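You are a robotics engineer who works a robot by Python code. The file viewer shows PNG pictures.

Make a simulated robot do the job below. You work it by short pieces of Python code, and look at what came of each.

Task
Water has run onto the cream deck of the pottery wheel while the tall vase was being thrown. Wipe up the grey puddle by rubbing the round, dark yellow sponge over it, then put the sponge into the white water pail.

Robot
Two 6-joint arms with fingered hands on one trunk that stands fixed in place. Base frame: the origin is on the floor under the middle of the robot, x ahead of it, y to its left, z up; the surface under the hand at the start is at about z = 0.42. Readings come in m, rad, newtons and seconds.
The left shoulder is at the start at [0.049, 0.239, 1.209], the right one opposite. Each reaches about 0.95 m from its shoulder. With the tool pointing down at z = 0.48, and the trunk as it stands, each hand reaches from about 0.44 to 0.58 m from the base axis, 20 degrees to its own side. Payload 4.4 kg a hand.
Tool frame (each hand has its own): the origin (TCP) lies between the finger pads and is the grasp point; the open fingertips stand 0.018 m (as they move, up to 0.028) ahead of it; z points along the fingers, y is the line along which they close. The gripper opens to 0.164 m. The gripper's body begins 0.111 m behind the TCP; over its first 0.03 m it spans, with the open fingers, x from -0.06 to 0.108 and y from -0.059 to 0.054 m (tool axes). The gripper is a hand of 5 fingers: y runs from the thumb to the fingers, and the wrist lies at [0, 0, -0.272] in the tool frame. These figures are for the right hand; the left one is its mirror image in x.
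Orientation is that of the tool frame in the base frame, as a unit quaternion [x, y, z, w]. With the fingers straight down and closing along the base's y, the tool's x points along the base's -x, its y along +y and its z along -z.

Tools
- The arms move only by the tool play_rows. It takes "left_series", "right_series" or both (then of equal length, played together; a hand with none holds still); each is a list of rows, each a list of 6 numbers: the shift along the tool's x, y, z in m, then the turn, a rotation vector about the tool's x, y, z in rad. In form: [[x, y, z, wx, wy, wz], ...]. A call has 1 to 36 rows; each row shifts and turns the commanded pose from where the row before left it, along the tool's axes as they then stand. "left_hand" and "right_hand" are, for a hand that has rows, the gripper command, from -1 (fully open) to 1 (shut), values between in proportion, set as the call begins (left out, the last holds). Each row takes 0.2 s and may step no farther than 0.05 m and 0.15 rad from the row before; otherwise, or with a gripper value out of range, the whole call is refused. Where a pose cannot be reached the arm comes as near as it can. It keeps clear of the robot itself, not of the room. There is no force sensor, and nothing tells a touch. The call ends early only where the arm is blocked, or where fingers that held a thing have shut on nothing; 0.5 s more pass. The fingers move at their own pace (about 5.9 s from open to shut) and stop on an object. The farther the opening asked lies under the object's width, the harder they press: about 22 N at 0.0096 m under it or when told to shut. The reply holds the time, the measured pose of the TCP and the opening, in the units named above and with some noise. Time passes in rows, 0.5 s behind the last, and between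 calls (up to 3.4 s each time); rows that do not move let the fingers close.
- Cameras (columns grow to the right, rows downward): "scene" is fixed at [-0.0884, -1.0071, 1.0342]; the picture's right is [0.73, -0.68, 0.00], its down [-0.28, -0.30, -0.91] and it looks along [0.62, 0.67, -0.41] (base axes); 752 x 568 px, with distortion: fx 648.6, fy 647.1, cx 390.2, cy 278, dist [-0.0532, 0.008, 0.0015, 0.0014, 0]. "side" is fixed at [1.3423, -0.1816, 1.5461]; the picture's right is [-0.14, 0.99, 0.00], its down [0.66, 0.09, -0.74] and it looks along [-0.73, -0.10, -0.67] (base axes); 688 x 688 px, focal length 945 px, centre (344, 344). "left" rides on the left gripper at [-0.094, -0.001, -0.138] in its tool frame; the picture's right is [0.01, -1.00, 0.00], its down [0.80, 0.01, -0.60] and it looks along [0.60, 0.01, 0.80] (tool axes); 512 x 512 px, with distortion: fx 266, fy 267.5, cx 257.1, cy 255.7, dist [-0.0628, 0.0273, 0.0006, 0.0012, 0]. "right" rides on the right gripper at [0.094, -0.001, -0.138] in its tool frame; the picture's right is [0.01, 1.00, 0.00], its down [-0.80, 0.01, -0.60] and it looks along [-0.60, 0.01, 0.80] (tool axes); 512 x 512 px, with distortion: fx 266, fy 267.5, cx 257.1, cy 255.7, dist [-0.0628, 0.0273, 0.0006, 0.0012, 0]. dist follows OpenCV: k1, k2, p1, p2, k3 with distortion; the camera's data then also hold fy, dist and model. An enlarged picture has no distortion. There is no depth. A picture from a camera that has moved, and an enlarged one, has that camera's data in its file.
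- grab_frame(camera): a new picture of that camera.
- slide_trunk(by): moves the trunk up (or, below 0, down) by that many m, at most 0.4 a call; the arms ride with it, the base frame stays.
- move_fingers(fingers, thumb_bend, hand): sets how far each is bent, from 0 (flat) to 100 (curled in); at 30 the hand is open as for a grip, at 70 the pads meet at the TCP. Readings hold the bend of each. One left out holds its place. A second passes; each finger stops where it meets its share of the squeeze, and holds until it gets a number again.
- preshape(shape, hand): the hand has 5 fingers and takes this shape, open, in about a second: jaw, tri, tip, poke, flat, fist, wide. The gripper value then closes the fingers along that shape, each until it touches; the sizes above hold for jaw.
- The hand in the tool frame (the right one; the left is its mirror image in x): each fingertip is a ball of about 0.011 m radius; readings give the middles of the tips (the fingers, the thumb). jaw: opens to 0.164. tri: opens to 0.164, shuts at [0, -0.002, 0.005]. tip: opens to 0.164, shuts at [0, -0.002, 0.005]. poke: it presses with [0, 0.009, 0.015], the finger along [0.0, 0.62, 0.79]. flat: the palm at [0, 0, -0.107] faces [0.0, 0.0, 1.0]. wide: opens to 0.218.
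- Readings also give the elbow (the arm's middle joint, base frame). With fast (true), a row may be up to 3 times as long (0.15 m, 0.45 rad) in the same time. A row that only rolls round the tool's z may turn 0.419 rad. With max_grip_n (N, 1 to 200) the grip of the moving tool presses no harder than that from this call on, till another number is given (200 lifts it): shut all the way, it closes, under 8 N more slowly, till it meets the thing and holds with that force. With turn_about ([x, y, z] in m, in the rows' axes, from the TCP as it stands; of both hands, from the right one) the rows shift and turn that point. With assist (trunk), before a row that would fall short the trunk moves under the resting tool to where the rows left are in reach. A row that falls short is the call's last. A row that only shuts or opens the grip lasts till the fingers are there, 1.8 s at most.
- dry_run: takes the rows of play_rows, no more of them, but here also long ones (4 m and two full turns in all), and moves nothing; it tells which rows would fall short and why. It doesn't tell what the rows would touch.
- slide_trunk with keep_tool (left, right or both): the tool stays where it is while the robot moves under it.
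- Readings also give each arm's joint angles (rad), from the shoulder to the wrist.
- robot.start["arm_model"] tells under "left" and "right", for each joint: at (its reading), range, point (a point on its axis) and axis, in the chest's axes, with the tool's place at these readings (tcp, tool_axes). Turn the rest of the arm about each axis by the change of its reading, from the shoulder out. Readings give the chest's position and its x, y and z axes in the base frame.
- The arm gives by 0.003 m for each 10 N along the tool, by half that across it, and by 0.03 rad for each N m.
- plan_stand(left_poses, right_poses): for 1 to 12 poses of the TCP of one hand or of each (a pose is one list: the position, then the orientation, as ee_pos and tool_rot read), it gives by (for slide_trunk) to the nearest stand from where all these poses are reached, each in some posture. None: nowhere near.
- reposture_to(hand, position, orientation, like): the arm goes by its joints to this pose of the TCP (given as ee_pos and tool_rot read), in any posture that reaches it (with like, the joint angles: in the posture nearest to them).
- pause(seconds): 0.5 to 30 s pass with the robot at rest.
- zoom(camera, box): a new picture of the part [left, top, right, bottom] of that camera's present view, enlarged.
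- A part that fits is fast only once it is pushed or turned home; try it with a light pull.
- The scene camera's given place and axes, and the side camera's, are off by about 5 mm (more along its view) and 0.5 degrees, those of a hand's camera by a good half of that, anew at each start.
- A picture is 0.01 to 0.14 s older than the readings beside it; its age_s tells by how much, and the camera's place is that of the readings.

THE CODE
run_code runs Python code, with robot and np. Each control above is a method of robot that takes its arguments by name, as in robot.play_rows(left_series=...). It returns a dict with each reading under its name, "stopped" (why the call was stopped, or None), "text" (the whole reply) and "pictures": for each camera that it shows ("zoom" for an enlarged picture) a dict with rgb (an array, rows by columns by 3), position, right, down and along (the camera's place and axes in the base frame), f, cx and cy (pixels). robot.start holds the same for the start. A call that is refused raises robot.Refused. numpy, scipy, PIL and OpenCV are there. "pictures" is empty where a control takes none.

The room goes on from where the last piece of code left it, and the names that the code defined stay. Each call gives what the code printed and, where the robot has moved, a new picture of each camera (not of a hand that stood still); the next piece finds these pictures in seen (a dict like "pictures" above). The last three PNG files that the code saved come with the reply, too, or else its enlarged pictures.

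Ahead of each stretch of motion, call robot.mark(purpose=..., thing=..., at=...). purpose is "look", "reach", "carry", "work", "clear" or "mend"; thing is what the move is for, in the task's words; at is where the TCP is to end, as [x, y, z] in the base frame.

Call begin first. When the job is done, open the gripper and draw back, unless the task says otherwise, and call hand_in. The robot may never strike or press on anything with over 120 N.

Request:
begin()

```text
The code runs in /workdir/runs/start0.
t: 0.0
left_ee_pos: [0.6249, -0.016, 0.8923]
left_tool_rot: [-0.001, 1.0, 0.001, -0.001]
left_opening: 0.1639
left_shape: jaw
left_bend: [30.0, 30.0]
left_fingertips: [[-0.0424, 0.0924, 0.0061], [-0.0134, 0.0933, 0.0063], [0.0147, 0.0928, 0.0064], [0.0421, 0.0934, 0.0062], [-0.0002, -0.097, 0.003]]
left_joint angles: [1.131, -0.161, 0.0, 1.023, 0.08, -2.035, 2.026]
left_elbow: [0.3411, 0.1212, 1.048]
right_ee_pos: [0.4142, -0.5281, 0.9028]
right_tool_rot: [0.001, 1.0, 0.0, -0.002]
right_opening: 0.1637
right_shape: jaw
right_bend: [30.0, 30.0]
right_fingertips: [[0.043, 0.093, 0.0071], [0.0139, 0.0923, 0.0071], [-0.014, 0.0927, 0.006], [-0.043, 0.0929, 0.0074], [-0.0002, -0.0966, 0.0036]]
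right_joint angles: [0.171, 1.361, 0.0, 1.808, 1.396, -1.742, -1.286]
right_elbow: [0.089, -0.585, 1.129]
trunk travel left (down, up): [-0.45, 0.292]
chest position: [0.0172, -0.005, 1.1968]
chest axes: [[0.9992, 0.0002, -0.0409], [0.0, 1.0, 0.004], [0.0409, -0.004, 0.9992]]
at 0 s; pictures: scene, right, left, side
```

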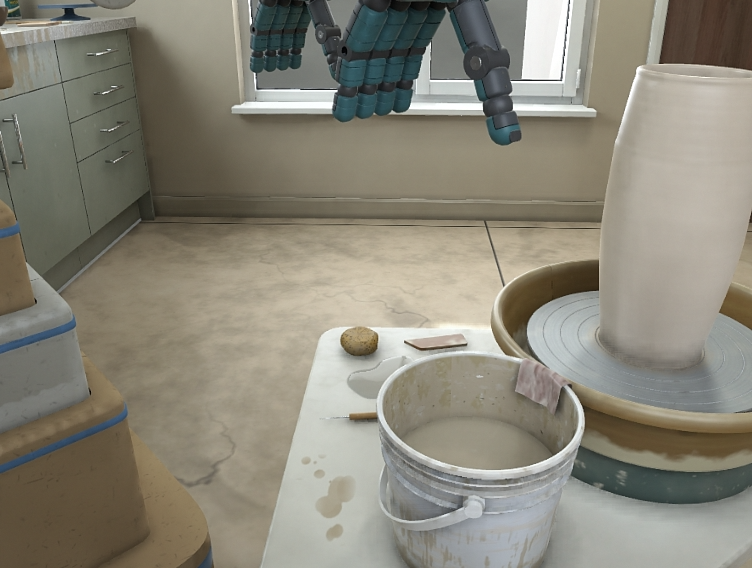

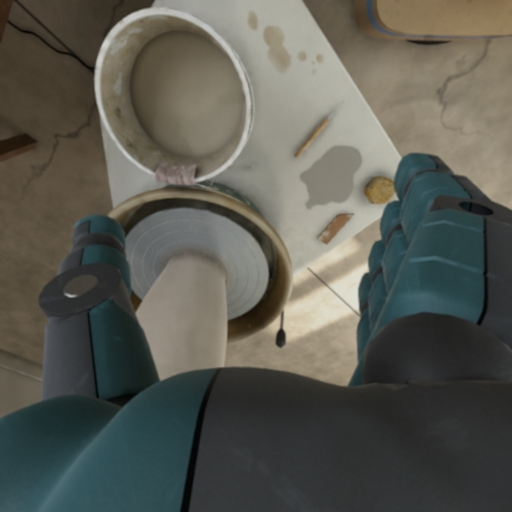

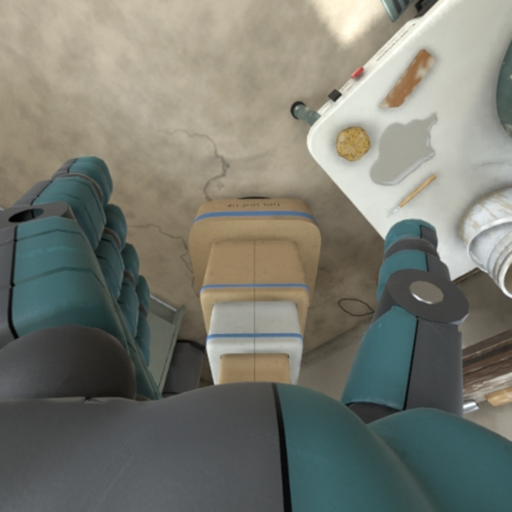

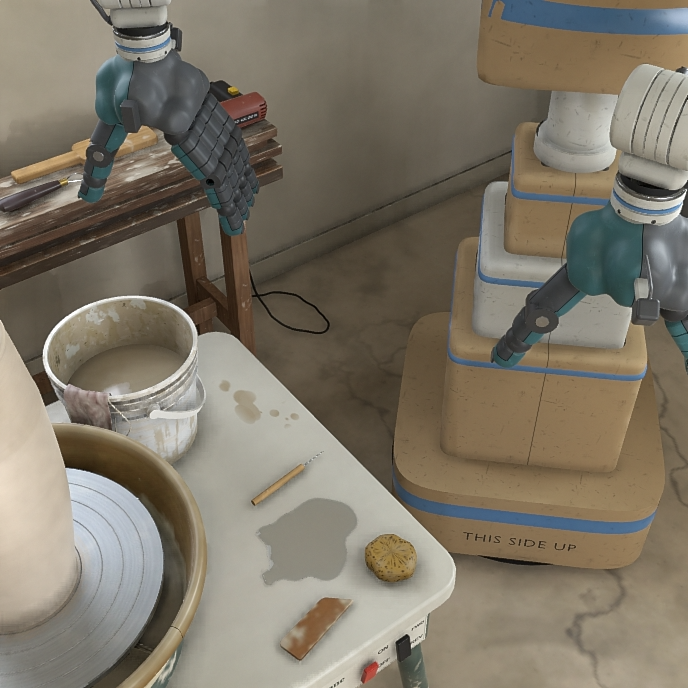

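```python
import numpy as np, cv2, json
from PIL import Image
S=robot.start
print(S.keys())
for k,v in S['pictures'].items():
    print(k,{a:(b if a!='rgb' else b.shape) for a,b in v.items()})
print(json.dumps(S['arm_model'],default=lambda o:np.array(o).tolist()))
z1=robot.zoom(camera='side',box=[230,430,470,670])
z2=robot.zoom(camera='scene',box=[300,290,480,470])
z3=robot.zoom(camera='left',box=[300,40,480,220])
for z in (z1,z2,z3):
    print({a:(b if a!='rgb' else b.shape) for a,b in z['pictures']['zoom'].items()})
```

```text
dict_keys(['stopped', 'text', 't', 'left_ee_pos', 'left_tool_rot', 'left_opening', 'left_shape', 'left_bend', 'left_fingertips', 'left_joint angles', 'left_elbow', 'right_ee_pos', 'right_tool_rot', 'right_opening', 'right_shape', 'right_bend', 'right_fingertips', 'right_joint angles', 'right_elbow', 'trunk travel left (down, up)', 'chest position', 'chest axes', 'pictures', 'arm_model'])
scene {'position': array([-0.0884, -1.0071,  1.0342]), 'right': array([ 0.732 , -0.6813,  0.    ]), 'down': array([-0.2814, -0.3023, -0.9107]), 'along': array([ 0.6205,  0.6666, -0.413 ]), 'f': 648.6, 'cx': 390.2, 'cy': 278.0, 'fy': 647.1, 'dist': array([-0.0532,  0.008 ,  0.0015,  0.0014,  0.    ]), 'model': 'radial', 'age_s': 0.051, 'rgb': (568, 752, 3)}
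right {'position': array([ 0.3208, -0.5305,  1.0403]), 'right': array([-1.050e-02,  9.999e-01,  2.000e-04]), 'down': array([0.802 , 0.0083, 0.5972]), 'along': array([ 0.5973,  0.0064, -0.8021]), 'f': 266.0, 'cx': 257.1, 'cy': 255.7, 'fy': 267.5, 'dist': array([-0.0628,  0.0273,  0.0006,  0.0012,  0.    ]), 'model': 'radial', 'age_s': 0.032, 'rgb': (512, 512, 3)}
left {'position': array([ 0.7203, -0.016 ,  1.0309]), 'right': array([-0.0118, -0.9999, -0.0011]), 'down': array([-0.7999,  0.0088,  0.6001]), 'along': array([-0.6001,  0.0079, -0.7999]), 'f': 266.0, 'cx': 257.1, 'cy': 255.7, 'fy': 267.5, 'dist': array([-0.0628,  0.0273,  0.0006,  0.0012,  0.    ]), 'model': 'radial', 'age_s': 0.026, 'rgb': (512, 512, 3)}
side {'position': array([ 1.3423, -0.1816,  1.5461]), 'right': array([-0.1406,  0.9901,  0.    ]), 'down': array([ 0.6642,  0.0943, -0.7416]), 'along': array([-0.7342, -0.1042, -0.6709]), 'f': 945.1, 'cx': 344.0, 'cy': 344.0, 'age_s': 0.052, 'rgb': (688, 688, 3)}
{"left": {"at": [1.13132, -0.16022, 0.0, 1.02294, 0.07941, -2.03418, 2.0258], "range": [[-1.15192, 2.96706], [-0.40143, 2.56563], [0.0, 0.0], [0.03491, 2.51327], [-2.86234, 2.86234], [-2.00713, 2.00713], [-3.00197, 3.00197]], "point": [[0.0124, 0.1753, 0.0002], [0.0316, 0.2437, 0.0118], [0.1179, 0.2104, -0.0401], [0.3323, 0.1246, -0.1344], [0.4288, 0.0799, -0.1104], [0.6024, -0.0064, -0.0025], [0.605, -0.0068, -0.0574]], "axis": [[0.0017, -0.9565, -0.2917], [0.42, -0.264, 0.8683], [0.0, 0.0, 0.0], [-0.4016, -0.9121, -0.0831], [-0.7825, 0.3888, -0.4864], [-0.4381, -0.8988, -0.0137], [-0.046, 0.0072, 0.9989]], "slides": [false, false, false, false, false, false, false], "tcp": [0.6149, -0.0083, -0.2742], "tool_axes": [[-0.9989, -0.0014, -0.046], [-0.0011, 1.0, -0.0072], [0.046, -0.0072, -0.9989]]}, "right":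 {"at": [0.17069, 1.36153, 0.0, 1.80799, 1.39661, -1.74184, -1.28578], "range": [[-1.15192, 2.96706], [-0.40143, 2.56563], [0.0, 0.0], [0.03491, 2.51327], [-2.86234, 2.86234], [-2.00713, 2.00713], [-3.00197, 3.00197]], "point": [[0.0124, -0.1656, 0.0016], [0.016, -0.2375, 0.0022], [0.0249, -0.3411, -0.0186], [0.076, -0.5813, -0.0621], [0.1835, -0.5811, -0.0448], [0.3916, -0.5192, 0.0017], [0.394, -0.5196, -0.0532]], "axis": [[-0.002, -0.9541, 0.2994], [-0.9844, -0.0507, -0.1683], [0.0, 0.0, 0.0], [-0.1545, -0.2076, 0.9659], [0.9372, 0.2788, 0.2098], [0.2813, -0.9594, 0.0182], [0.0438, -0.0061, -0.999]], "slides": [false, false, false, false, false, false, false], "tcp": [0.4035, -0.5209, -0.27], "tool_axes": [[-0.999, -0.0007, -0.0438], [-0.0004, 1.0, -0.0061], [0.0438, -0.0061, -0.999]]}}
{'position': array([ 1.3423, -0.1816,  1.5461]), 'right': array([-0.1406,  0.9901,  0.    ]), 'down': array([ 0.6642,  0.0943, -0.7416]), 'along': array([-0.7342, -0.1042, -0.6709]), 'f': 2709.4, 'cx': 326.8, 'cy': -246.5, 'age_s': 0.052, 'rgb': (688, 688, 3)}
{'position': array([-0.0884, -1.0071,  1.0342]), 'right': array([ 0.732 , -0.6813,  0.    ]), 'down': array([-0.2814, -0.3023, -0.9107]), 'along': array([ 0.6205,  0.6666, -0.413 ]), 'f': 2028.9, 'cx': 376.9, 'cy': -37.5, 'age_s': 0.051, 'rgb': (567, 752, 3)}
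{'position': array([ 0.7203, -0.016 ,  1.0309]), 'right': array([-0.0118, -0.9999, -0.0011]), 'down': array([-0.7999,  0.0088,  0.6001]), 'along': array([-0.6001,  0.0079, -0.7999]), 'f': 727.0, 'cx': -117.7, 'cy': 608.5, 'age_s': 0.026, 'rgb': (512, 512, 3)}
at 0 s; pictures: 002_zoom.png, 003_zoom.png, 004_zoom.png
```

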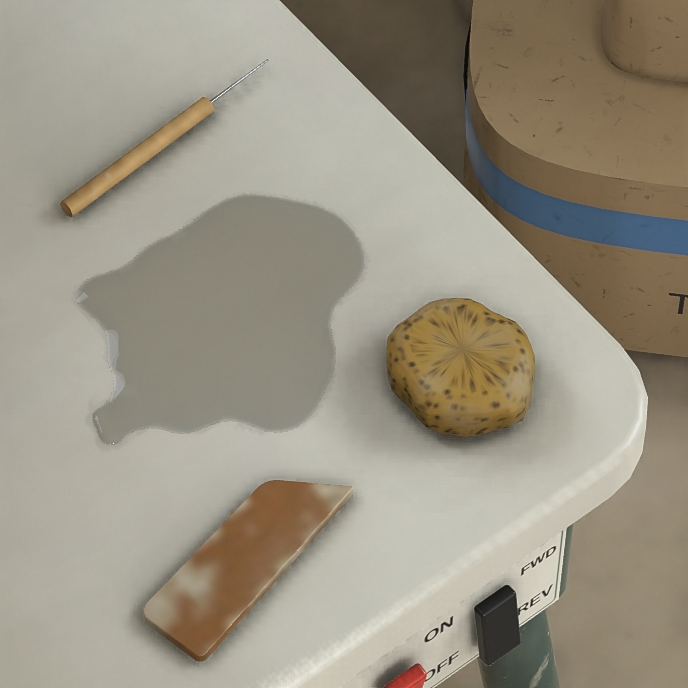

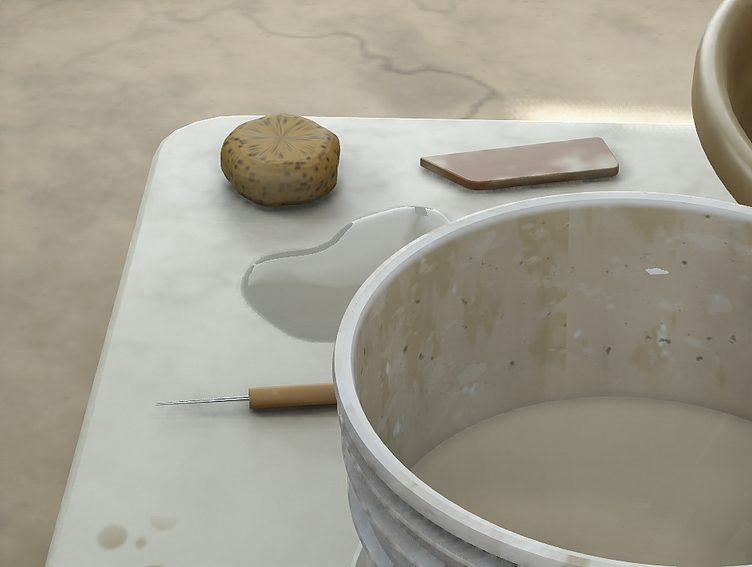

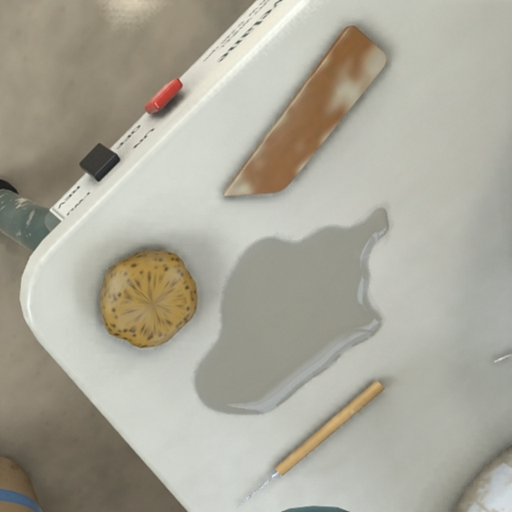

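```python
Z={'side':z1['pictures']['zoom'],'scene':z2['pictures']['zoom'],'left':z3['pictures']['zoom']}
z4=robot.zoom(camera='right',box=[270,90,430,250]); Z['right']=z4['pictures']['zoom']
z5=robot.zoom(camera='scene',box=[310,300,420,383]); 
z6=robot.zoom(camera='side',box=[335,505,450,620]); 
def ray(c,uv):
    fx=c['f']; fy=c.get('fy',fx)
    if 'dist' in c:
        K=np.array([[fx,0,c['cx']],[0,fy,c['cy']],[0,0,1]])
        p=cv2.undistortPoints(np.array([[uv]],float),K,np.array(c['dist'],float))[0,0]
    else: p=np.array([(uv[0]-c['cx'])/fx,(uv[1]-c['cy'])/fy])
    d=p[0]*np.array(c['right'])+p[1]*np.array(c['down'])+np.array(c['along'])
    return np.array(c['position']),d/np.linalg.norm(d)
def onz(c,uv,z):
    o,d=ray(c,uv); return o+d*(z-o[2])/d[2]
def proj(c,P):
    P=np.atleast_2d(P)-c['position']
    q=np.stack([P@c['right'],P@c['down'],P@c['along']],1)
    fx=c['f']; fy=c.get('fy',fx)
    K=np.array([[fx,0,c['cx']],[0,fy,c['cy']],[0,0,1]])
    uv,_=cv2.projectPoints(q,np.zeros(3),np.zeros(3),K,np.array(c.get('dist',np.zeros(5)),float))
    return uv[:,0]
def tri(obs):
    A=np.zeros((3,3));b=np.zeros(3);R=[ray(c,uv) for c,uv in obs]
    for o,d in R:
        M=np.eye(3)-np.outer(d,d);A+=M;b+=M@o
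    p=np.linalg.solve(A,b)
    return p,[float(np.linalg.norm(np.cross(p-o,d))) for o,d in R]
np.set_printoptions(precision=4,suppress=True)
print('rib tip',tri([(Z['side'],(352,487)),(Z['scene'],(420,158)),(Z['left'],(224,195))]))
print('needle base',tri([(Z['side'],(211,102)),(Z['scene'],(249,398)),(Z['left'],(277,473))]))
print('needle tip',tri([(Z['side'],(268,60)),(Z['scene'],(156,404)),(Z['left'],(238,504))]))
print('sponge top',tri([(Z['side'],(463,349)),(Z['scene'],(279,136)),(Z['left'],(152,305))]))
```

```text
rib tip (array([ 0.6386, -0.2646,  0.4365]), [0.006120991984296515, 0.0009579965484750387, 0.005848636431274098])
needle base (array([ 0.4169, -0.3723,  0.4352]), [0.006042607581435735, 0.0006546977526477041, 0.006020408051316492])
needle tip (array([ 0.383 , -0.3462,  0.4343]), [0.0067956630491002095, 0.0015771365368286326, 0.007063117443577556])
sponge top (array([ 0.5694, -0.2202,  0.4592]), [0.005852997276492814, 0.0019166946252134034, 0.005429269910597731])
at 0 s; pictures: 005_zoom.png, 006_zoom.png, 007_zoom.png
```

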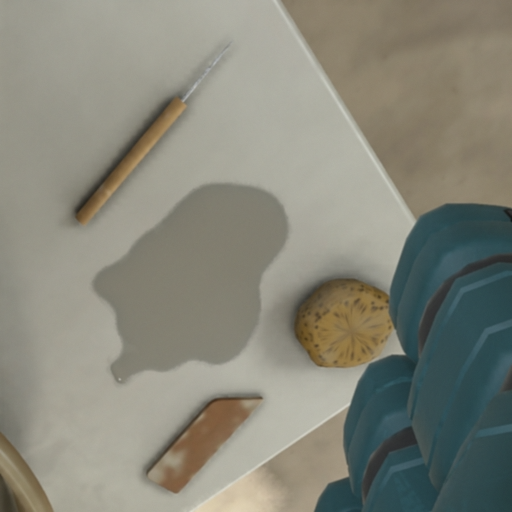

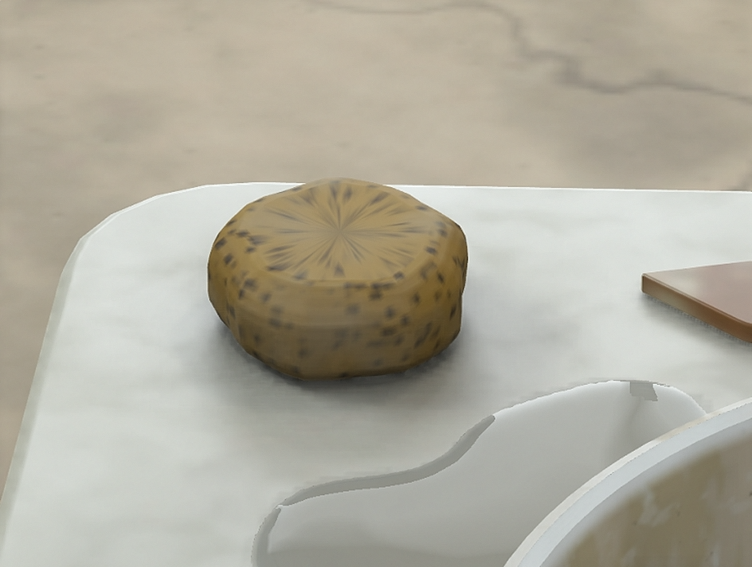

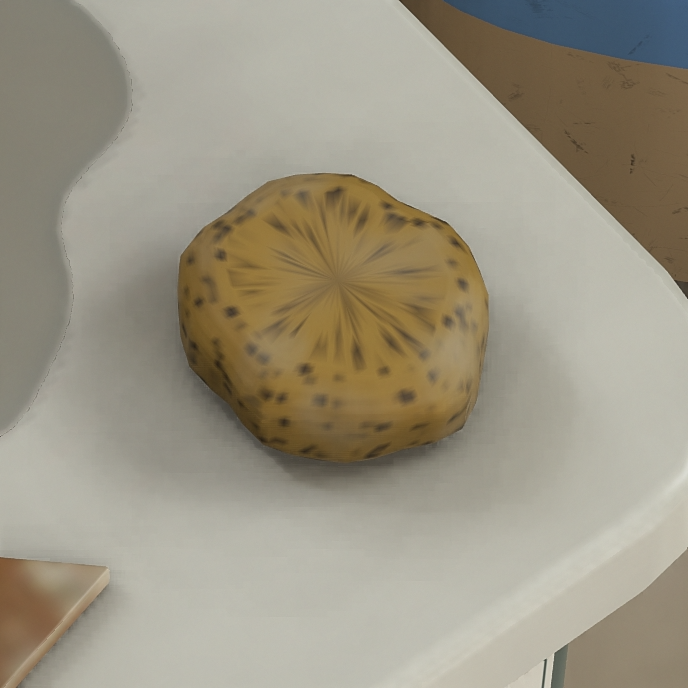

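```python
za=robot.zoom(camera='side',box=[20,270,320,570])['pictures']['zoom']
zb=robot.zoom(camera='scene',box=[280,320,610,568])['pictures']['zoom']
zc=robot.zoom(camera='right',box=[80,0,340,260])['pictures']['zoom']
```

```text
at 0 s; pictures: 008_zoom.png, 009_zoom.png, 010_zoom.png
```

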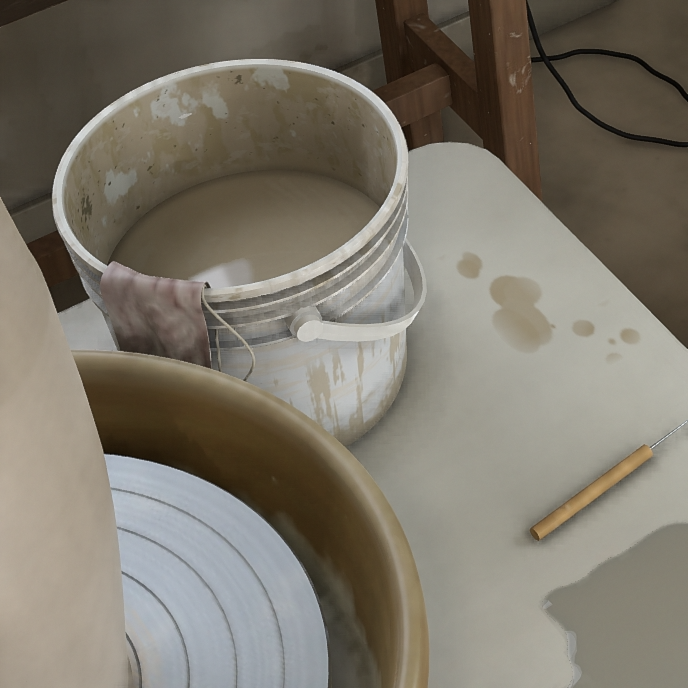

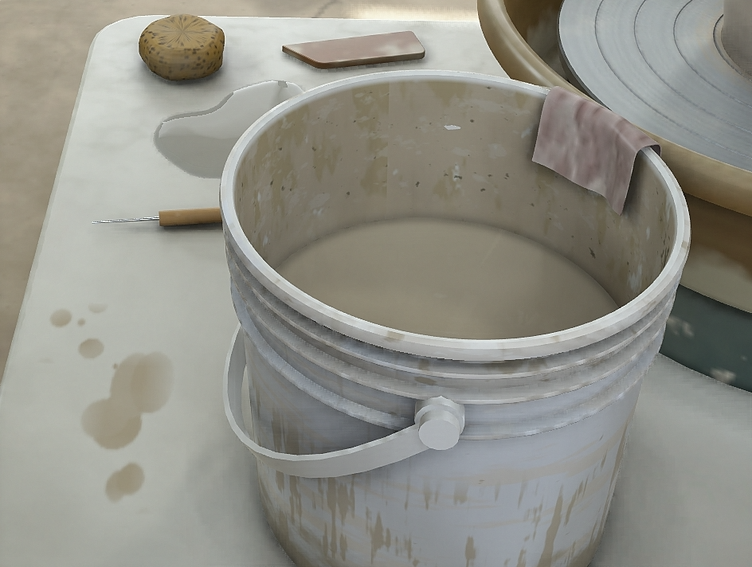

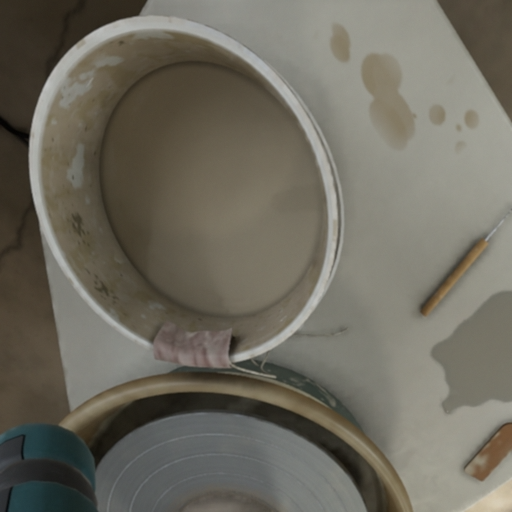

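```python
from scipy.spatial.transform import Rotation as Rot
def tips(r,h):
    return np.array(r[h+'_ee_pos'])+Rot.from_quat(r[h+'_tool_rot']).apply(np.array(r[h+'_fingertips']))
def overlay(c,pts,name,rad=0.011):
    im=np.ascontiguousarray(c['rgb']).copy()
    for p in pts:
        uv=proj(c,p)[0]; d=(p-c['position'])@c['along']
        cv2.circle(im,(int(round(uv[0])),int(round(uv[1]))),max(1,int(round(rad*c['f']/d))),(255,0,0),1)
    Image.fromarray(im).save(name)
ze=robot.zoom(camera='scene',box=[320,20,540,186])['pictures']['zoom']
zf=robot.zoom(camera='side',box=[60,80,280,300])['pictures']['zoom']
zg=robot.zoom(camera='side',box=[468,220,688,440])['pictures']['zoom']
T=np.vstack([tips(S,'left'),tips(S,'right')])
overlay(ze,T,'a.png');overlay(zf,T,'b.png');overlay(zg,T,'c.png')
```

```text
at 0 s; pictures: a.png, b.png, c.png
```

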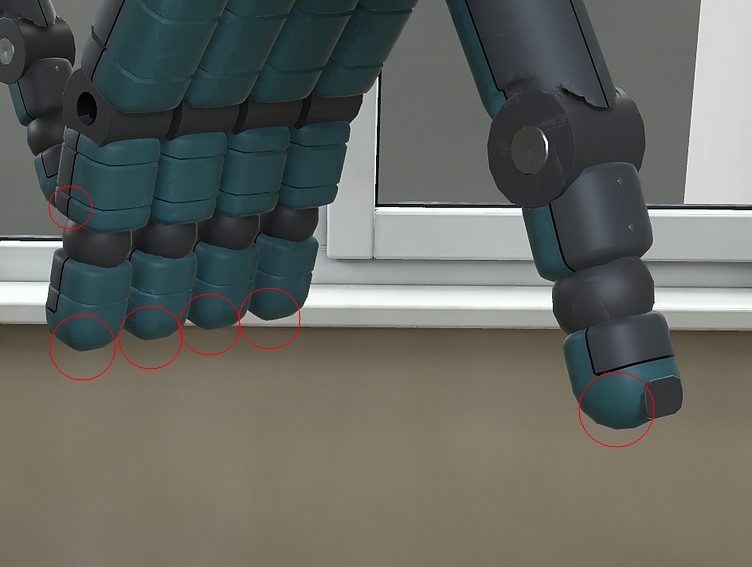

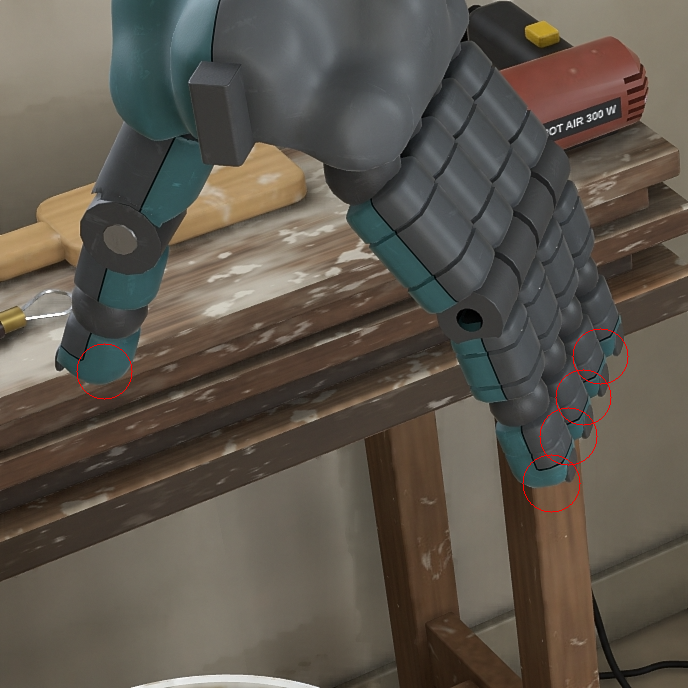

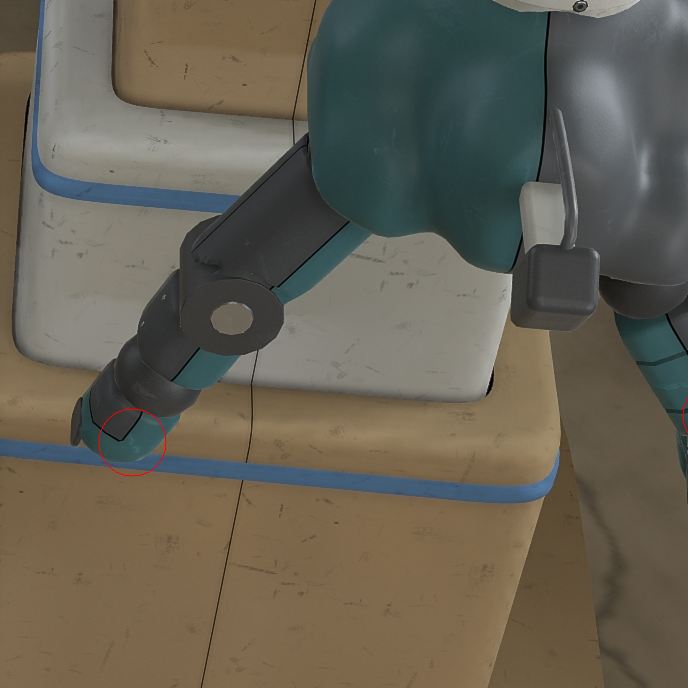

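```python
from scipy.optimize import least_squares
obs={
'stA':[('side',za,(630,336)),('scene',zb,(61,318)),('right',zc,(471,119))],
'stB':[('side',za,(583,328)),('scene',zb,(91,348)),('right',zc,(437,114))],
'stC':[('side',za,(612,341)),('scene',zb,(82,322)),('right',zc,(458,127))],
'stD':[('side',za,(469,265)),('scene',zb,(125,481)),('right',zc,(340,42))],
}
def add(n,**k): obs[n]=[(c,Z[c],uv) for c,uv in k.items()]
add('ribtip',side=(352,487),scene=(420,158),left=(224,195),right=(262,398))
add('nbase',side=(211,102),scene=(249,398),left=(277,473),right=(182,101))
add('ntip',side=(268,60),scene=(156,404),left=(238,504),right=(231,43))
add('sponge',side=(463,349),scene=(279,136),left=(152,305),right=(350,331))
add('nend',side=(67,209),left=(380,385),right=(80,220))
add('rib1',side=(270,480),scene=(470,182),left=(282,191),right=(213,399))
add('rib2',side=(201,656),scene=(602,138),left=(353,26),right=(176,492))
add('rib3',side=(144,612),scene=(619,167),left=(386,57),right=(147,474))
cams=['side','scene','left','right']
def corr(c,p):
    d=dict(c); B=np.stack([c['right'],c['down'],c['along']],1)
    d['position']=np.array(c['position'])+B@p[:3]
    B2=B@Rot.from_rotvec(p[3:]).as_matrix()
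    d['right'],d['down'],d['along']=B2.T
    return d
def BA(obs,extra=None):
    names=list(obs)
    x0=np.concatenate([np.zeros(24)]+[tri([(c,uv) for _,c,uv in obs[n]])[0] for n in names])
    def res(x):
        r=[]
        for i,cn in enumerate(cams):
            s=1 if i<2 else 0.55
            r+=list(x[6*i:6*i+6]/(s*np.array([.004,.004,.007,.006,.006,.006])))
        for j,n in enumerate(names):
            P=x[24+3*j:27+3*j]
            for cn,c,uv in obs[n]:
                i=cams.index(cn); cc=corr(c,x[6*i:6*i+6])
                r+=list((proj(cc,P)[0]-uv)/1.5)
        if extra: r+=extra({n:x[24+3*j:27+3*j] for j,n in enumerate(names)})
        return np.array(r)
    sol=least_squares(res,x0,x_scale=0.001)
    cov=np.linalg.inv(sol.jac.T@sol.jac); sd=np.sqrt(np.diag(cov))
    C={cn:sol.x[6*i:6*i+6] for i,cn in enumerate(cams)}
    P={n:sol.x[24+3*j:27+3*j] for j,n in enumerate(names)}
    print('cost',sol.cost,len(sol.fun))
    for k in C: print(k,C[k])
    for j,n in enumerate(names): print(n,P[n],sd[24+3*j:27+3*j])
    return C,P
def ex(P): return [(P[a][2]-P['stA'][2])/0.0003 for a in ('stB','stC','stD')]+[(P[a][2]-P['ribtip'][2])/0.0007 for a in ('rib1','rib2','rib3')]
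C,P=BA(obs,ex)
```

```text
cost 16.034749197278582 116
side [-0.0005  0.0015 -0.0064 -0.0056  0.0013  0.001 ]
scene [-0.0013  0.0029  0.0015 -0.0066  0.0046  0.0021]
left [ 0.0019 -0.      0.0002 -0.0005  0.0016  0.0016]
right [ 0.0018  0.0003 -0.0025 -0.0008  0.0057 -0.0023]
stA [ 0.3122 -0.4076  0.4222] [0.0025 0.0022 0.0036]
stB [ 0.3091 -0.4419  0.4222] [0.0025 0.0022 0.0036]
stC [ 0.319  -0.4195  0.4222] [0.0025 0.0022 0.0036]
stD [ 0.2589 -0.5367  0.4223] [0.0026 0.0023 0.0036]
ribtip [ 0.6399 -0.268   0.4252] [0.0023 0.0021 0.0035]
nbase [ 0.4173 -0.3754  0.4263] [0.0023 0.0021 0.0035]
ntip [ 0.3828 -0.349   0.4257] [0.0023 0.0021 0.0035]
sponge [ 0.5703 -0.223   0.448 ] [0.0023 0.0021 0.0035]
nend [ 0.4972 -0.4365  0.4258] [0.0023 0.0022 0.0036]
rib1 [ 0.6418 -0.3079  0.4253] [0.0023 0.0021 0.0035]
rib2 [ 0.7359 -0.3246  0.4252] [0.0024 0.0021 0.0035]
rib3 [ 0.7183 -0.3537  0.425 ] [0.0024 0.0021 0.0035]
at 0 s; pictures: none, as the robot has not moved
```

```python
DZ=0.4215
def topdown(c,z,x0=0.35,x1=0.78,y0=-0.55,y1=-0.12,s=2000,grid=True):
    xs=x1-np.arange(int((x1-x0)*s))/s; ys=y1-np.arange(int((y1-y0)*s))/s
    X,Y=np.meshgrid(xs,ys,indexing='ij')
    uv=proj(c,np.stack([X.ravel(),Y.ravel(),np.full(X.size,z)],1)).reshape(X.shape+(2,)).astype(np.float32)
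    im=cv2.remap(np.ascontiguousarray(c['rgb']),uv[...,0],uv[...,1],cv2.INTER_LINEAR)
    if grid:
        for x in np.arange(np.ceil(x0/0.05)*0.05,x1,0.05):
            r=int((x1-x)*s); cv2.line(im,(0,r),(im.shape[1],r),(0,0,255),1); cv2.putText(im,'%.2f'%x,(2,r-3),0,0.45,(255,0,0),1)
        for y in np.arange(np.ceil(y0/0.05)*0.05,y1,0.05):
            r=int((y1-y)*s); cv2.line(im,(r,0),(r,im.shape[0]),(0,0,255),1); cv2.putText(im,'%.2f'%y,(r+2,14),0,0.45,(255,0,0),1)
    return im
zs=robot.zoom(camera='side',box=[160,388,460,688])['pictures']['zoom']
zs0=corr(zs,C['side'])
Image.fromarray(topdown(zs0,DZ)).save('a.png')
Image.fromarray(topdown(corr(Z['left'],C['left']),DZ+0.014)).save('b.png')
def fitcircle(sets,x0):
    def res(x):
        r=[]
        for c,uvs in sets:
            for uv in uvs:
                p=onz(c,uv,x[2]); r.append(np.hypot(*(p[:2]-x[:2]))-x[3])
        return r
    s=least_squares(res,x0); return s.x,np.std(s.fun)
cs,cc,cr=corr(za,C['side']),corr(zb,C['scene']),corr(zc,C['right'])
print('pail rim outer',fitcircle([(cs,[(53,200),(250,59),(407,160),(330,268),(130,95),(350,80)]),(cc,[(220,200),(400,70),(690,230),(480,350),(300,93)]),(cr,[(29,160),(150,15),(338,210),(290,338),(100,316)])],[0.35,-0.65,0.6,0.11]))
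print('water',fitcircle([(cs,[(270,171),(160,200),(370,197)]),(cc,[(420,217),(300,250),(600,290)]),(cr,[(102,160),(190,63),(240,315),(130,255)])],[0.35,-0.65,0.5,0.1]))
S0={k:corr(v,C[k]) for k,v in S['pictures'].items()}
print('pan',fitcircle([(S0['side'],[(206,555),(60,423),(160,460),(180,645)]),(S0['scene'],[(491,315),(590,260),(530,272),(700,420)]),(S0['right'],[(292,270),(190,186),(260,215),(260,331)])],[0.7,-0.65,0.6,0.2]))
print('vase top',onz(S0['scene'],(700,70),0.9))
```

```text
pail rim outer (array([ 0.3798, -0.6473,  0.6103,  0.1123]), np.float64(0.0010117213712962153))
water (array([ 0.3776, -0.6476,  0.5242,  0.0952]), np.float64(0.0014462028648160937))
pan (array([ 0.75  , -0.6693,  0.5796,  0.2346]), np.float64(0.004016476291130456))
vase top [ 1.062  -0.5444  0.9   ]
at 0 s; pictures: a.png, b.png
```

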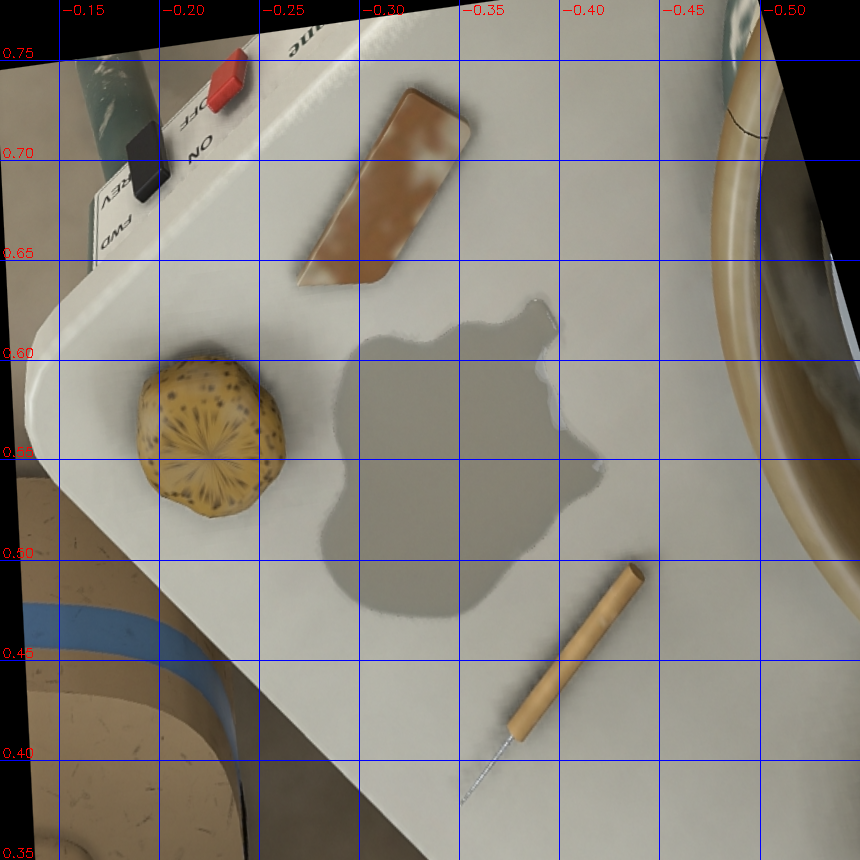

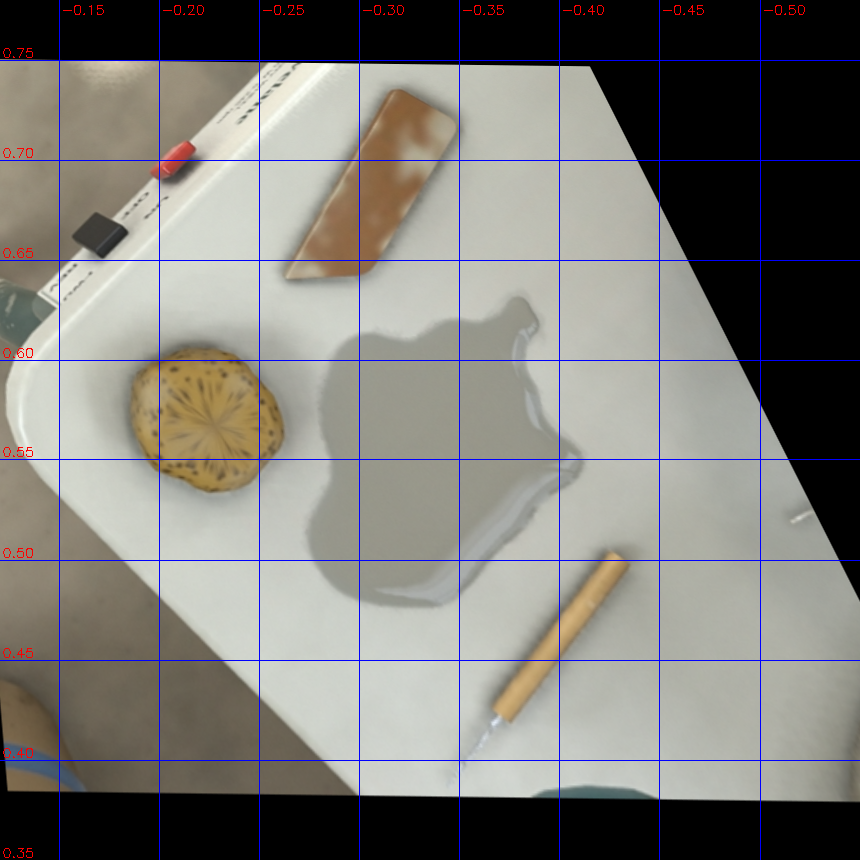

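```python
R0=Rot.from_quat([0,1,0,0])
def Ryaw(deg): return Rot.from_euler('z',deg,degrees=True)*R0
q=list(Ryaw(30).as_quat())
poses=[[0.571,-0.223,0.45]+q,[0.571,-0.223,0.55]+q,[0.62,-0.38,0.445]+q,[0.485,-0.31,0.445]+q,[0.545,-0.41,0.445]+q,[0.5,-0.38,0.69]+q,[0.38,-0.647,0.69]+q,[0.38,-0.647,0.55]+q]
r=robot.plan_stand(right_poses=[[float(a) for a in p] for p in poses]); print(r['text'])
AM=S['arm_model']['right']
def fk(qs,cp,cR):
    M=np.eye(4); pts=[]
    for i in range(7):
        a=np.array(AM['axis'][i]);p=np.array(AM['point'][i])
        pts.append(cp+cR@(M[:3,:3]@p+M[:3,3]))
        if np.linalg.norm(a)<0.5: continue
        Rm=Rot.from_rotvec(a/np.linalg.norm(a)*(qs[i]-AM['at'][i])).as_matrix()
        Ti=np.eye(4);Ti[:3,:3]=Rm;Ti[:3,3]=p-Rm@p;M=M@Ti
    return cp+cR@(M[:3,:3]@np.array(AM['tcp'])+M[:3,3]),cR@M[:3,:3]@np.array(AM['tool_axes']).T,np.array(pts)
cp=np.array(S['chest position']);cR=np.array(S['chest axes']).T
print(fk(S['right_joint angles'],cp,cR))
idx=[0,1,3,4,5,6]
def ik(p,Rt,cp,cR,q0):
    def f(x):
        qq=np.zeros(7);qq[idx]=x;a,b,_=fk(qq,cp,cR)
        return np.concatenate([a-p,0.3*Rot.from_matrix(b@Rt.as_matrix().T).as_rotvec()])
    rg=np.array(AM['range'])[idx]
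    s=least_squares(f,np.array(q0)[idx],bounds=(rg[:,0],rg[:,1]));qq=np.zeros(7);qq[idx]=s.x
    return qq,np.linalg.norm(s.fun)
for dz in (-0.1,-0.15,-0.2):
    print(dz)
    for p in poses:
        qq,e=ik(np.array(p[:3]),Ryaw(30),cp+[0,0,dz],cR,S['right_joint angles'])
        print(p[:3],qq.round(2),round(e,4),fk(qq,cp+[0,0,dz],cR)[2][3])
```

```text
by: None
(array([ 0.4095, -0.5247,  0.9084]), array([[-1.    , -0.0009,  0.0032],
       [-0.001 ,  1.    , -0.0022],
       [-0.0032, -0.0022, -1.    ]]), array([[ 0.0297, -0.1706,  1.1972],
       [ 0.0333, -0.2425,  1.1974],
       [ 0.0413, -0.346 ,  1.1758],
       [ 0.0907, -0.586 ,  1.1292],
       [ 0.1988, -0.5858,  1.1421],
       [ 0.4086, -0.5241,  1.1804],
       [ 0.4088, -0.5242,  1.1254]]))
-0.1
[0.571, -0.223, 0.45] [ 0.62  0.09  0.    0.8   0.13 -1.36 -2.  ] 0.0 [ 0.2592 -0.2498  0.8199]
[0.571, -0.223, 0.55] [ 0.57  0.11  0.    1.19  0.14 -1.7  -1.97] 0.0 [ 0.2454 -0.2596  0.8103]
[0.62, -0.38, 0.445] [ 0.89  0.33  0.    0.18  0.37 -1.03 -2.29] 0.0186 [ 0.3337 -0.3099  0.9078]
[0.485, -0.31, 0.445] [ 0.31  0.21  0.    1.22  0.22 -1.49 -2.08] 0.0 [ 0.1619 -0.309   0.7729]
[0.545, -0.41, 0.445] [ 0.55  0.39  0.    0.75  0.39 -1.3  -2.24] 0.0 [ 0.2424 -0.3547  0.8305]
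[0.5, -0.38, 0.69] [ 0.42  0.59  0.    1.68  0.65 -2.01 -1.89] 0.0061 [ 0.1949 -0.4266  0.8391]
[0.38, -0.647, 0.69] [ 0.02  1.26  0.    1.44  1.27 -1.51 -2.21] 0.0 [ 0.0604 -0.5795  0.99  ]
[0.38, -0.647, 0.55] [ 0.1   0.95  0.    1.17  0.97 -1.4  -2.39] 0.0 [ 0.0827 -0.5294  0.8946]
-0.15
[0.571, -0.223, 0.45] [ 0.58  0.1   0.    1.02  0.13 -1.54 -1.98] 0.0 [ 0.247  -0.2551  0.7612]
[0.571, -0.223, 0.55] [ 0.59  0.13  0.    1.31  0.16 -1.84 -1.95] 0.0 [ 0.2508 -0.2644  0.7645]
[0.62, -0.38, 0.445] [ 0.86  0.36  0.    0.36  0.36 -1.23 -2.26] 0.0 [ 0.3278 -0.3212  0.8537]
[0.485, -0.31, 0.445] [ 0.3   0.24  0.    1.39  0.24 -1.64 -2.05] 0.0 [ 0.1572 -0.3176  0.723 ]
[0.545, -0.41, 0.445] [ 0.5   0.42  0.    0.99  0.41 -1.48 -2.18] 0.0 [ 0.2248 -0.3696  0.7747]
[0.5, -0.38, 0.69] [ 0.43  0.71  0.    1.75  0.82 -2.01 -1.81] 0.0252 [ 0.1927 -0.4595  0.8145]
[0.38, -0.647, 0.69] [-0.    1.39  0.    1.49  1.4  -1.52 -2.17] 0.0 [ 0.0577 -0.5907  0.9841]
[0.38, -0.647, 0.55] [ 0.06  1.05  0.    1.3   1.07 -1.46 -2.32] 0.0 [ 0.0712 -0.5494  0.8734]
-0.2
[0.571, -0.223, 0.45] [ 0.57  0.11  0.    1.19  0.14 -1.7  -1.97] 0.0 [ 0.2454 -0.2596  0.7103]
[0.571, -0.223, 0.55] [ 0.62  0.15  0.    1.41  0.19 -1.97 -1.93] 0.0 [ 0.2618 -0.2697  0.7233]
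[0.62, -0.38, 0.445] [ 0.75  0.39  0.    0.73  0.37 -1.47 -2.18] 0.0 [ 0.3001 -0.3404  0.7772]
[0.485, -0.31, 0.445] [ 0.3   0.27  0.    1.53  0.27 -1.79 -2.01] 0.0 [ 0.1601 -0.3275  0.6765]
[0.545, -0.41, 0.445] [ 0.48  0.46  0.    1.16  0.45 -1.62 -2.13] 0.0 [ 0.2183 -0.3835  0.7273]
[0.5, -0.38, 0.69] [ 0.45  0.83  0.    1.82  1.   -2.01 -1.72] 0.0385 [ 0.1913 -0.4912  0.7974]
[0.38, -0.647, 0.69] [-0.02  1.53  0.    1.52  1.54 -1.51 -2.16] 0.0 [ 0.0567 -0.5961  0.9822]
[0.38, -0.647, 0.55] [ 0.03  1.17  0.    1.39  1.17 -1.5  -2.25] 0.0 [ 0.064  -0.5674  0.8582]
at 0 s; pictures: scene, side
```

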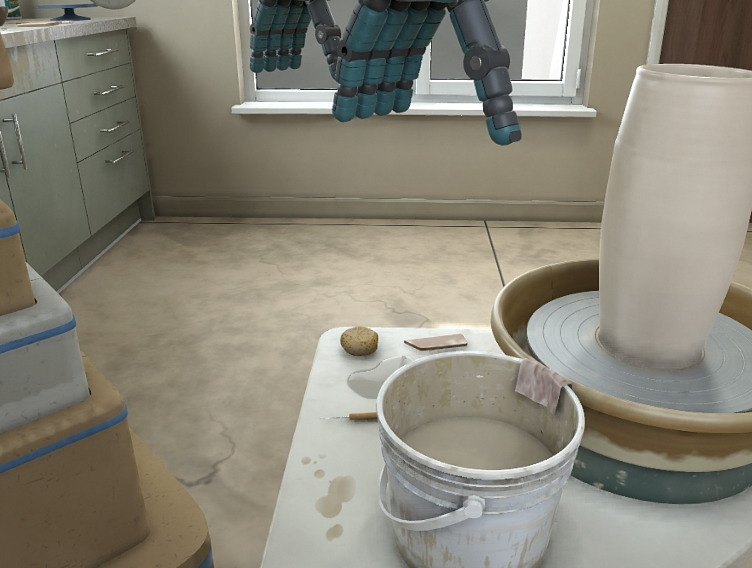

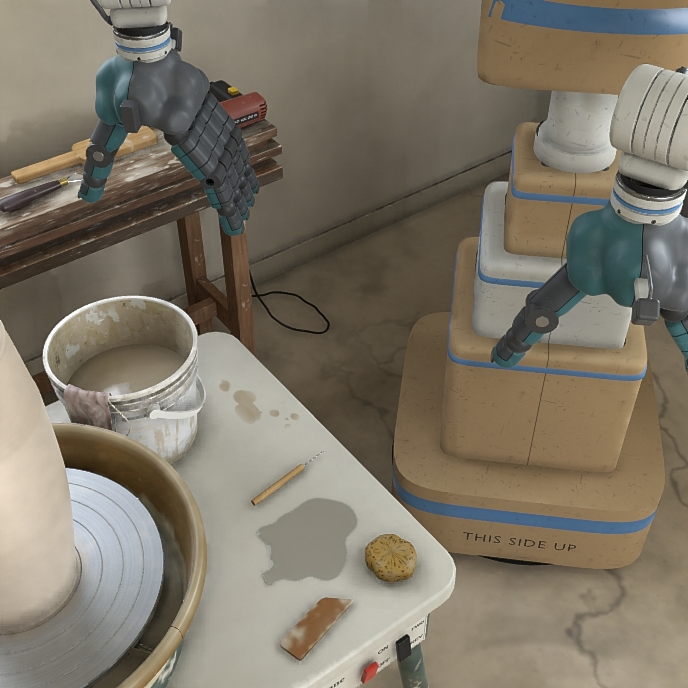

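```python
fl=lambda L:[[float(a) for a in p] for p in L]
print(robot.plan_stand(right_poses=fl([poses[i] for i in (0,2,3,4,6,7)]))['text'])
def smooth(t): return t*t*(3-2*t)
def lean(p,deg):
    d=np.array([p[0]-0.05,p[1]+0.35,0]);d/=np.linalg.norm(d)
    return Rot.from_rotvec(np.cross([0,0,-1],d)*np.radians(deg))
def approach(p0,p1,n=14,L=13):
    out=[]
    for k in range(1,n+1):
        t=smooth(k/n); p=p0+(p1-p0)*t; p[2]+=0.02*np.sin(np.pi*t)
        out.append((p,lean(p,L*np.sin(np.pi*t))*Ryaw(30*t)))
    return out
dz=-0.18
qq=S['right_joint angles']
for p,Rt in approach(np.array([0.414,-0.528,0.903+dz]),np.array([0.571,-0.223,0.505])):
    qq,e=ik(p,Rt,cp+[0,0,dz],cR,qq); th=p+Rt.apply([0,-0.096,0.003])
    print(p,qq.round(2),round(e,4),'thumb r',round(np.hypot(th[0]-0.38,th[1]+0.647),3),round(th[2],3))
```

```text
by: None
[ 0.4163 -0.5236  0.7207] [ 0.19  1.31  0.    1.8   1.35 -1.76 -1.3 ] 0.0 thumb r 0.046 0.718
[ 0.4227 -0.5111  0.7144] [ 0.2   1.28  0.    1.83  1.3  -1.76 -1.29] 0.0 thumb r 0.061 0.713
[ 0.4325 -0.492   0.7045] [ 0.2   1.21  0.    1.88  1.22 -1.77 -1.28] 0.0 thumb r 0.083 0.705
[ 0.4451 -0.4675  0.6914] [ 0.22  1.11  0.    1.94  1.11 -1.79 -1.29] 0.0 thumb r 0.113 0.693
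[ 0.4598 -0.4391  0.6753] [ 0.23  0.98  0.    1.97  0.98 -1.82 -1.33] 0.0 thumb r 0.147 0.679
[ 0.4758 -0.408   0.6561] [ 0.25  0.82  0.    1.98  0.83 -1.85 -1.41] 0.0 thumb r 0.185 0.66
[ 0.4925 -0.3755  0.634 ] [ 0.28  0.66  0.    1.95  0.68 -1.88 -1.52] 0.0 thumb r 0.225 0.638
[ 0.5092 -0.343   0.6097] [ 0.32  0.51  0.    1.88  0.54 -1.9  -1.64] 0.0 thumb r 0.266 0.613
[ 0.5252 -0.3119  0.5844] [ 0.36  0.38  0.    1.78  0.41 -1.9  -1.75] 0.0 thumb r 0.305 0.586
[ 0.5399 -0.2835  0.5599] [ 0.42  0.28  0.    1.66  0.31 -1.89 -1.83] 0.0 thumb r 0.34 0.56
[ 0.5525 -0.259   0.538 ] [ 0.48  0.21  0.    1.53  0.24 -1.86 -1.89] 0.0 thumb r 0.371 0.537
[ 0.5623 -0.2399  0.5205] [ 0.53  0.16  0.    1.4   0.19 -1.83 -1.93] 0.0 thumb r 0.395 0.519
[ 0.5687 -0.2274  0.5091] [ 0.57  0.13  0.    1.31  0.16 -1.81 -1.95] 0.0 thumb r 0.411 0.506
[ 0.571 -0.223  0.505] [ 0.58  0.12  0.    1.28  0.15 -1.8  -1.96] 0.0 thumb r 0.416 0.502
at 0 s; pictures: scene, side
```

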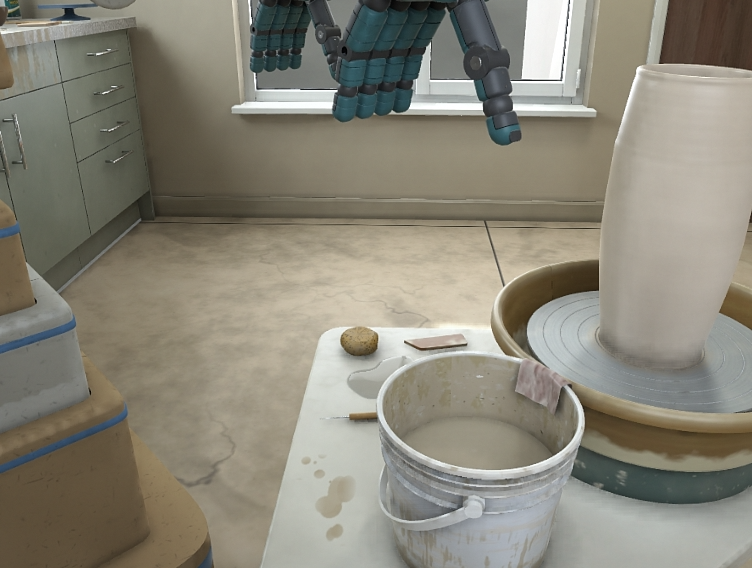

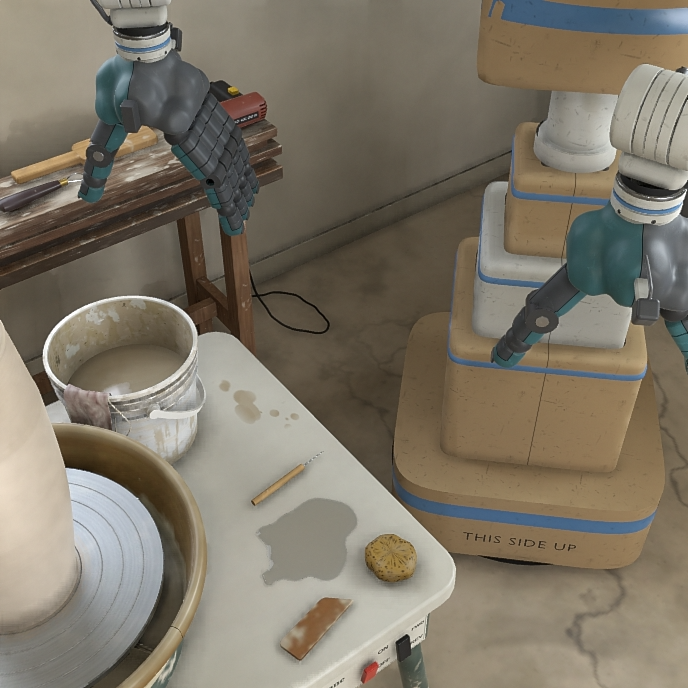

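```python
for p in poses:
    print(p[:3],robot.plan_stand(right_poses=fl([p]))['text'], '| yaw0', robot.plan_stand(right_poses=fl([p[:3]+[0,1,0,0]]))['text'])
print(robot.plan_stand(right_poses=fl([poses[i] for i in (0,3,4,6,7)]))['text'])
```

```text
[0.571, -0.223, 0.45] by: -0.2 | yaw0 by: -0.2
[0.571, -0.223, 0.55] by: -0.1 | yaw0 by: -0.1
[0.62, -0.38, 0.445] by: -0.3 | yaw0 by: -0.3
[0.485, -0.31, 0.445] by: -0.2 | yaw0 by: -0.2
[0.545, -0.41, 0.445] by: -0.3 | yaw0 by: -0.3
[0.5, -0.38, 0.69] by: 0.0 | yaw0 by: 0.0
[0.38, -0.647, 0.69] by: -0.1 | yaw0 by: -0.1
[0.38, -0.647, 0.55] by: -0.2 | yaw0 by: -0.2
by: None
at 0 s; pictures: scene, side
```

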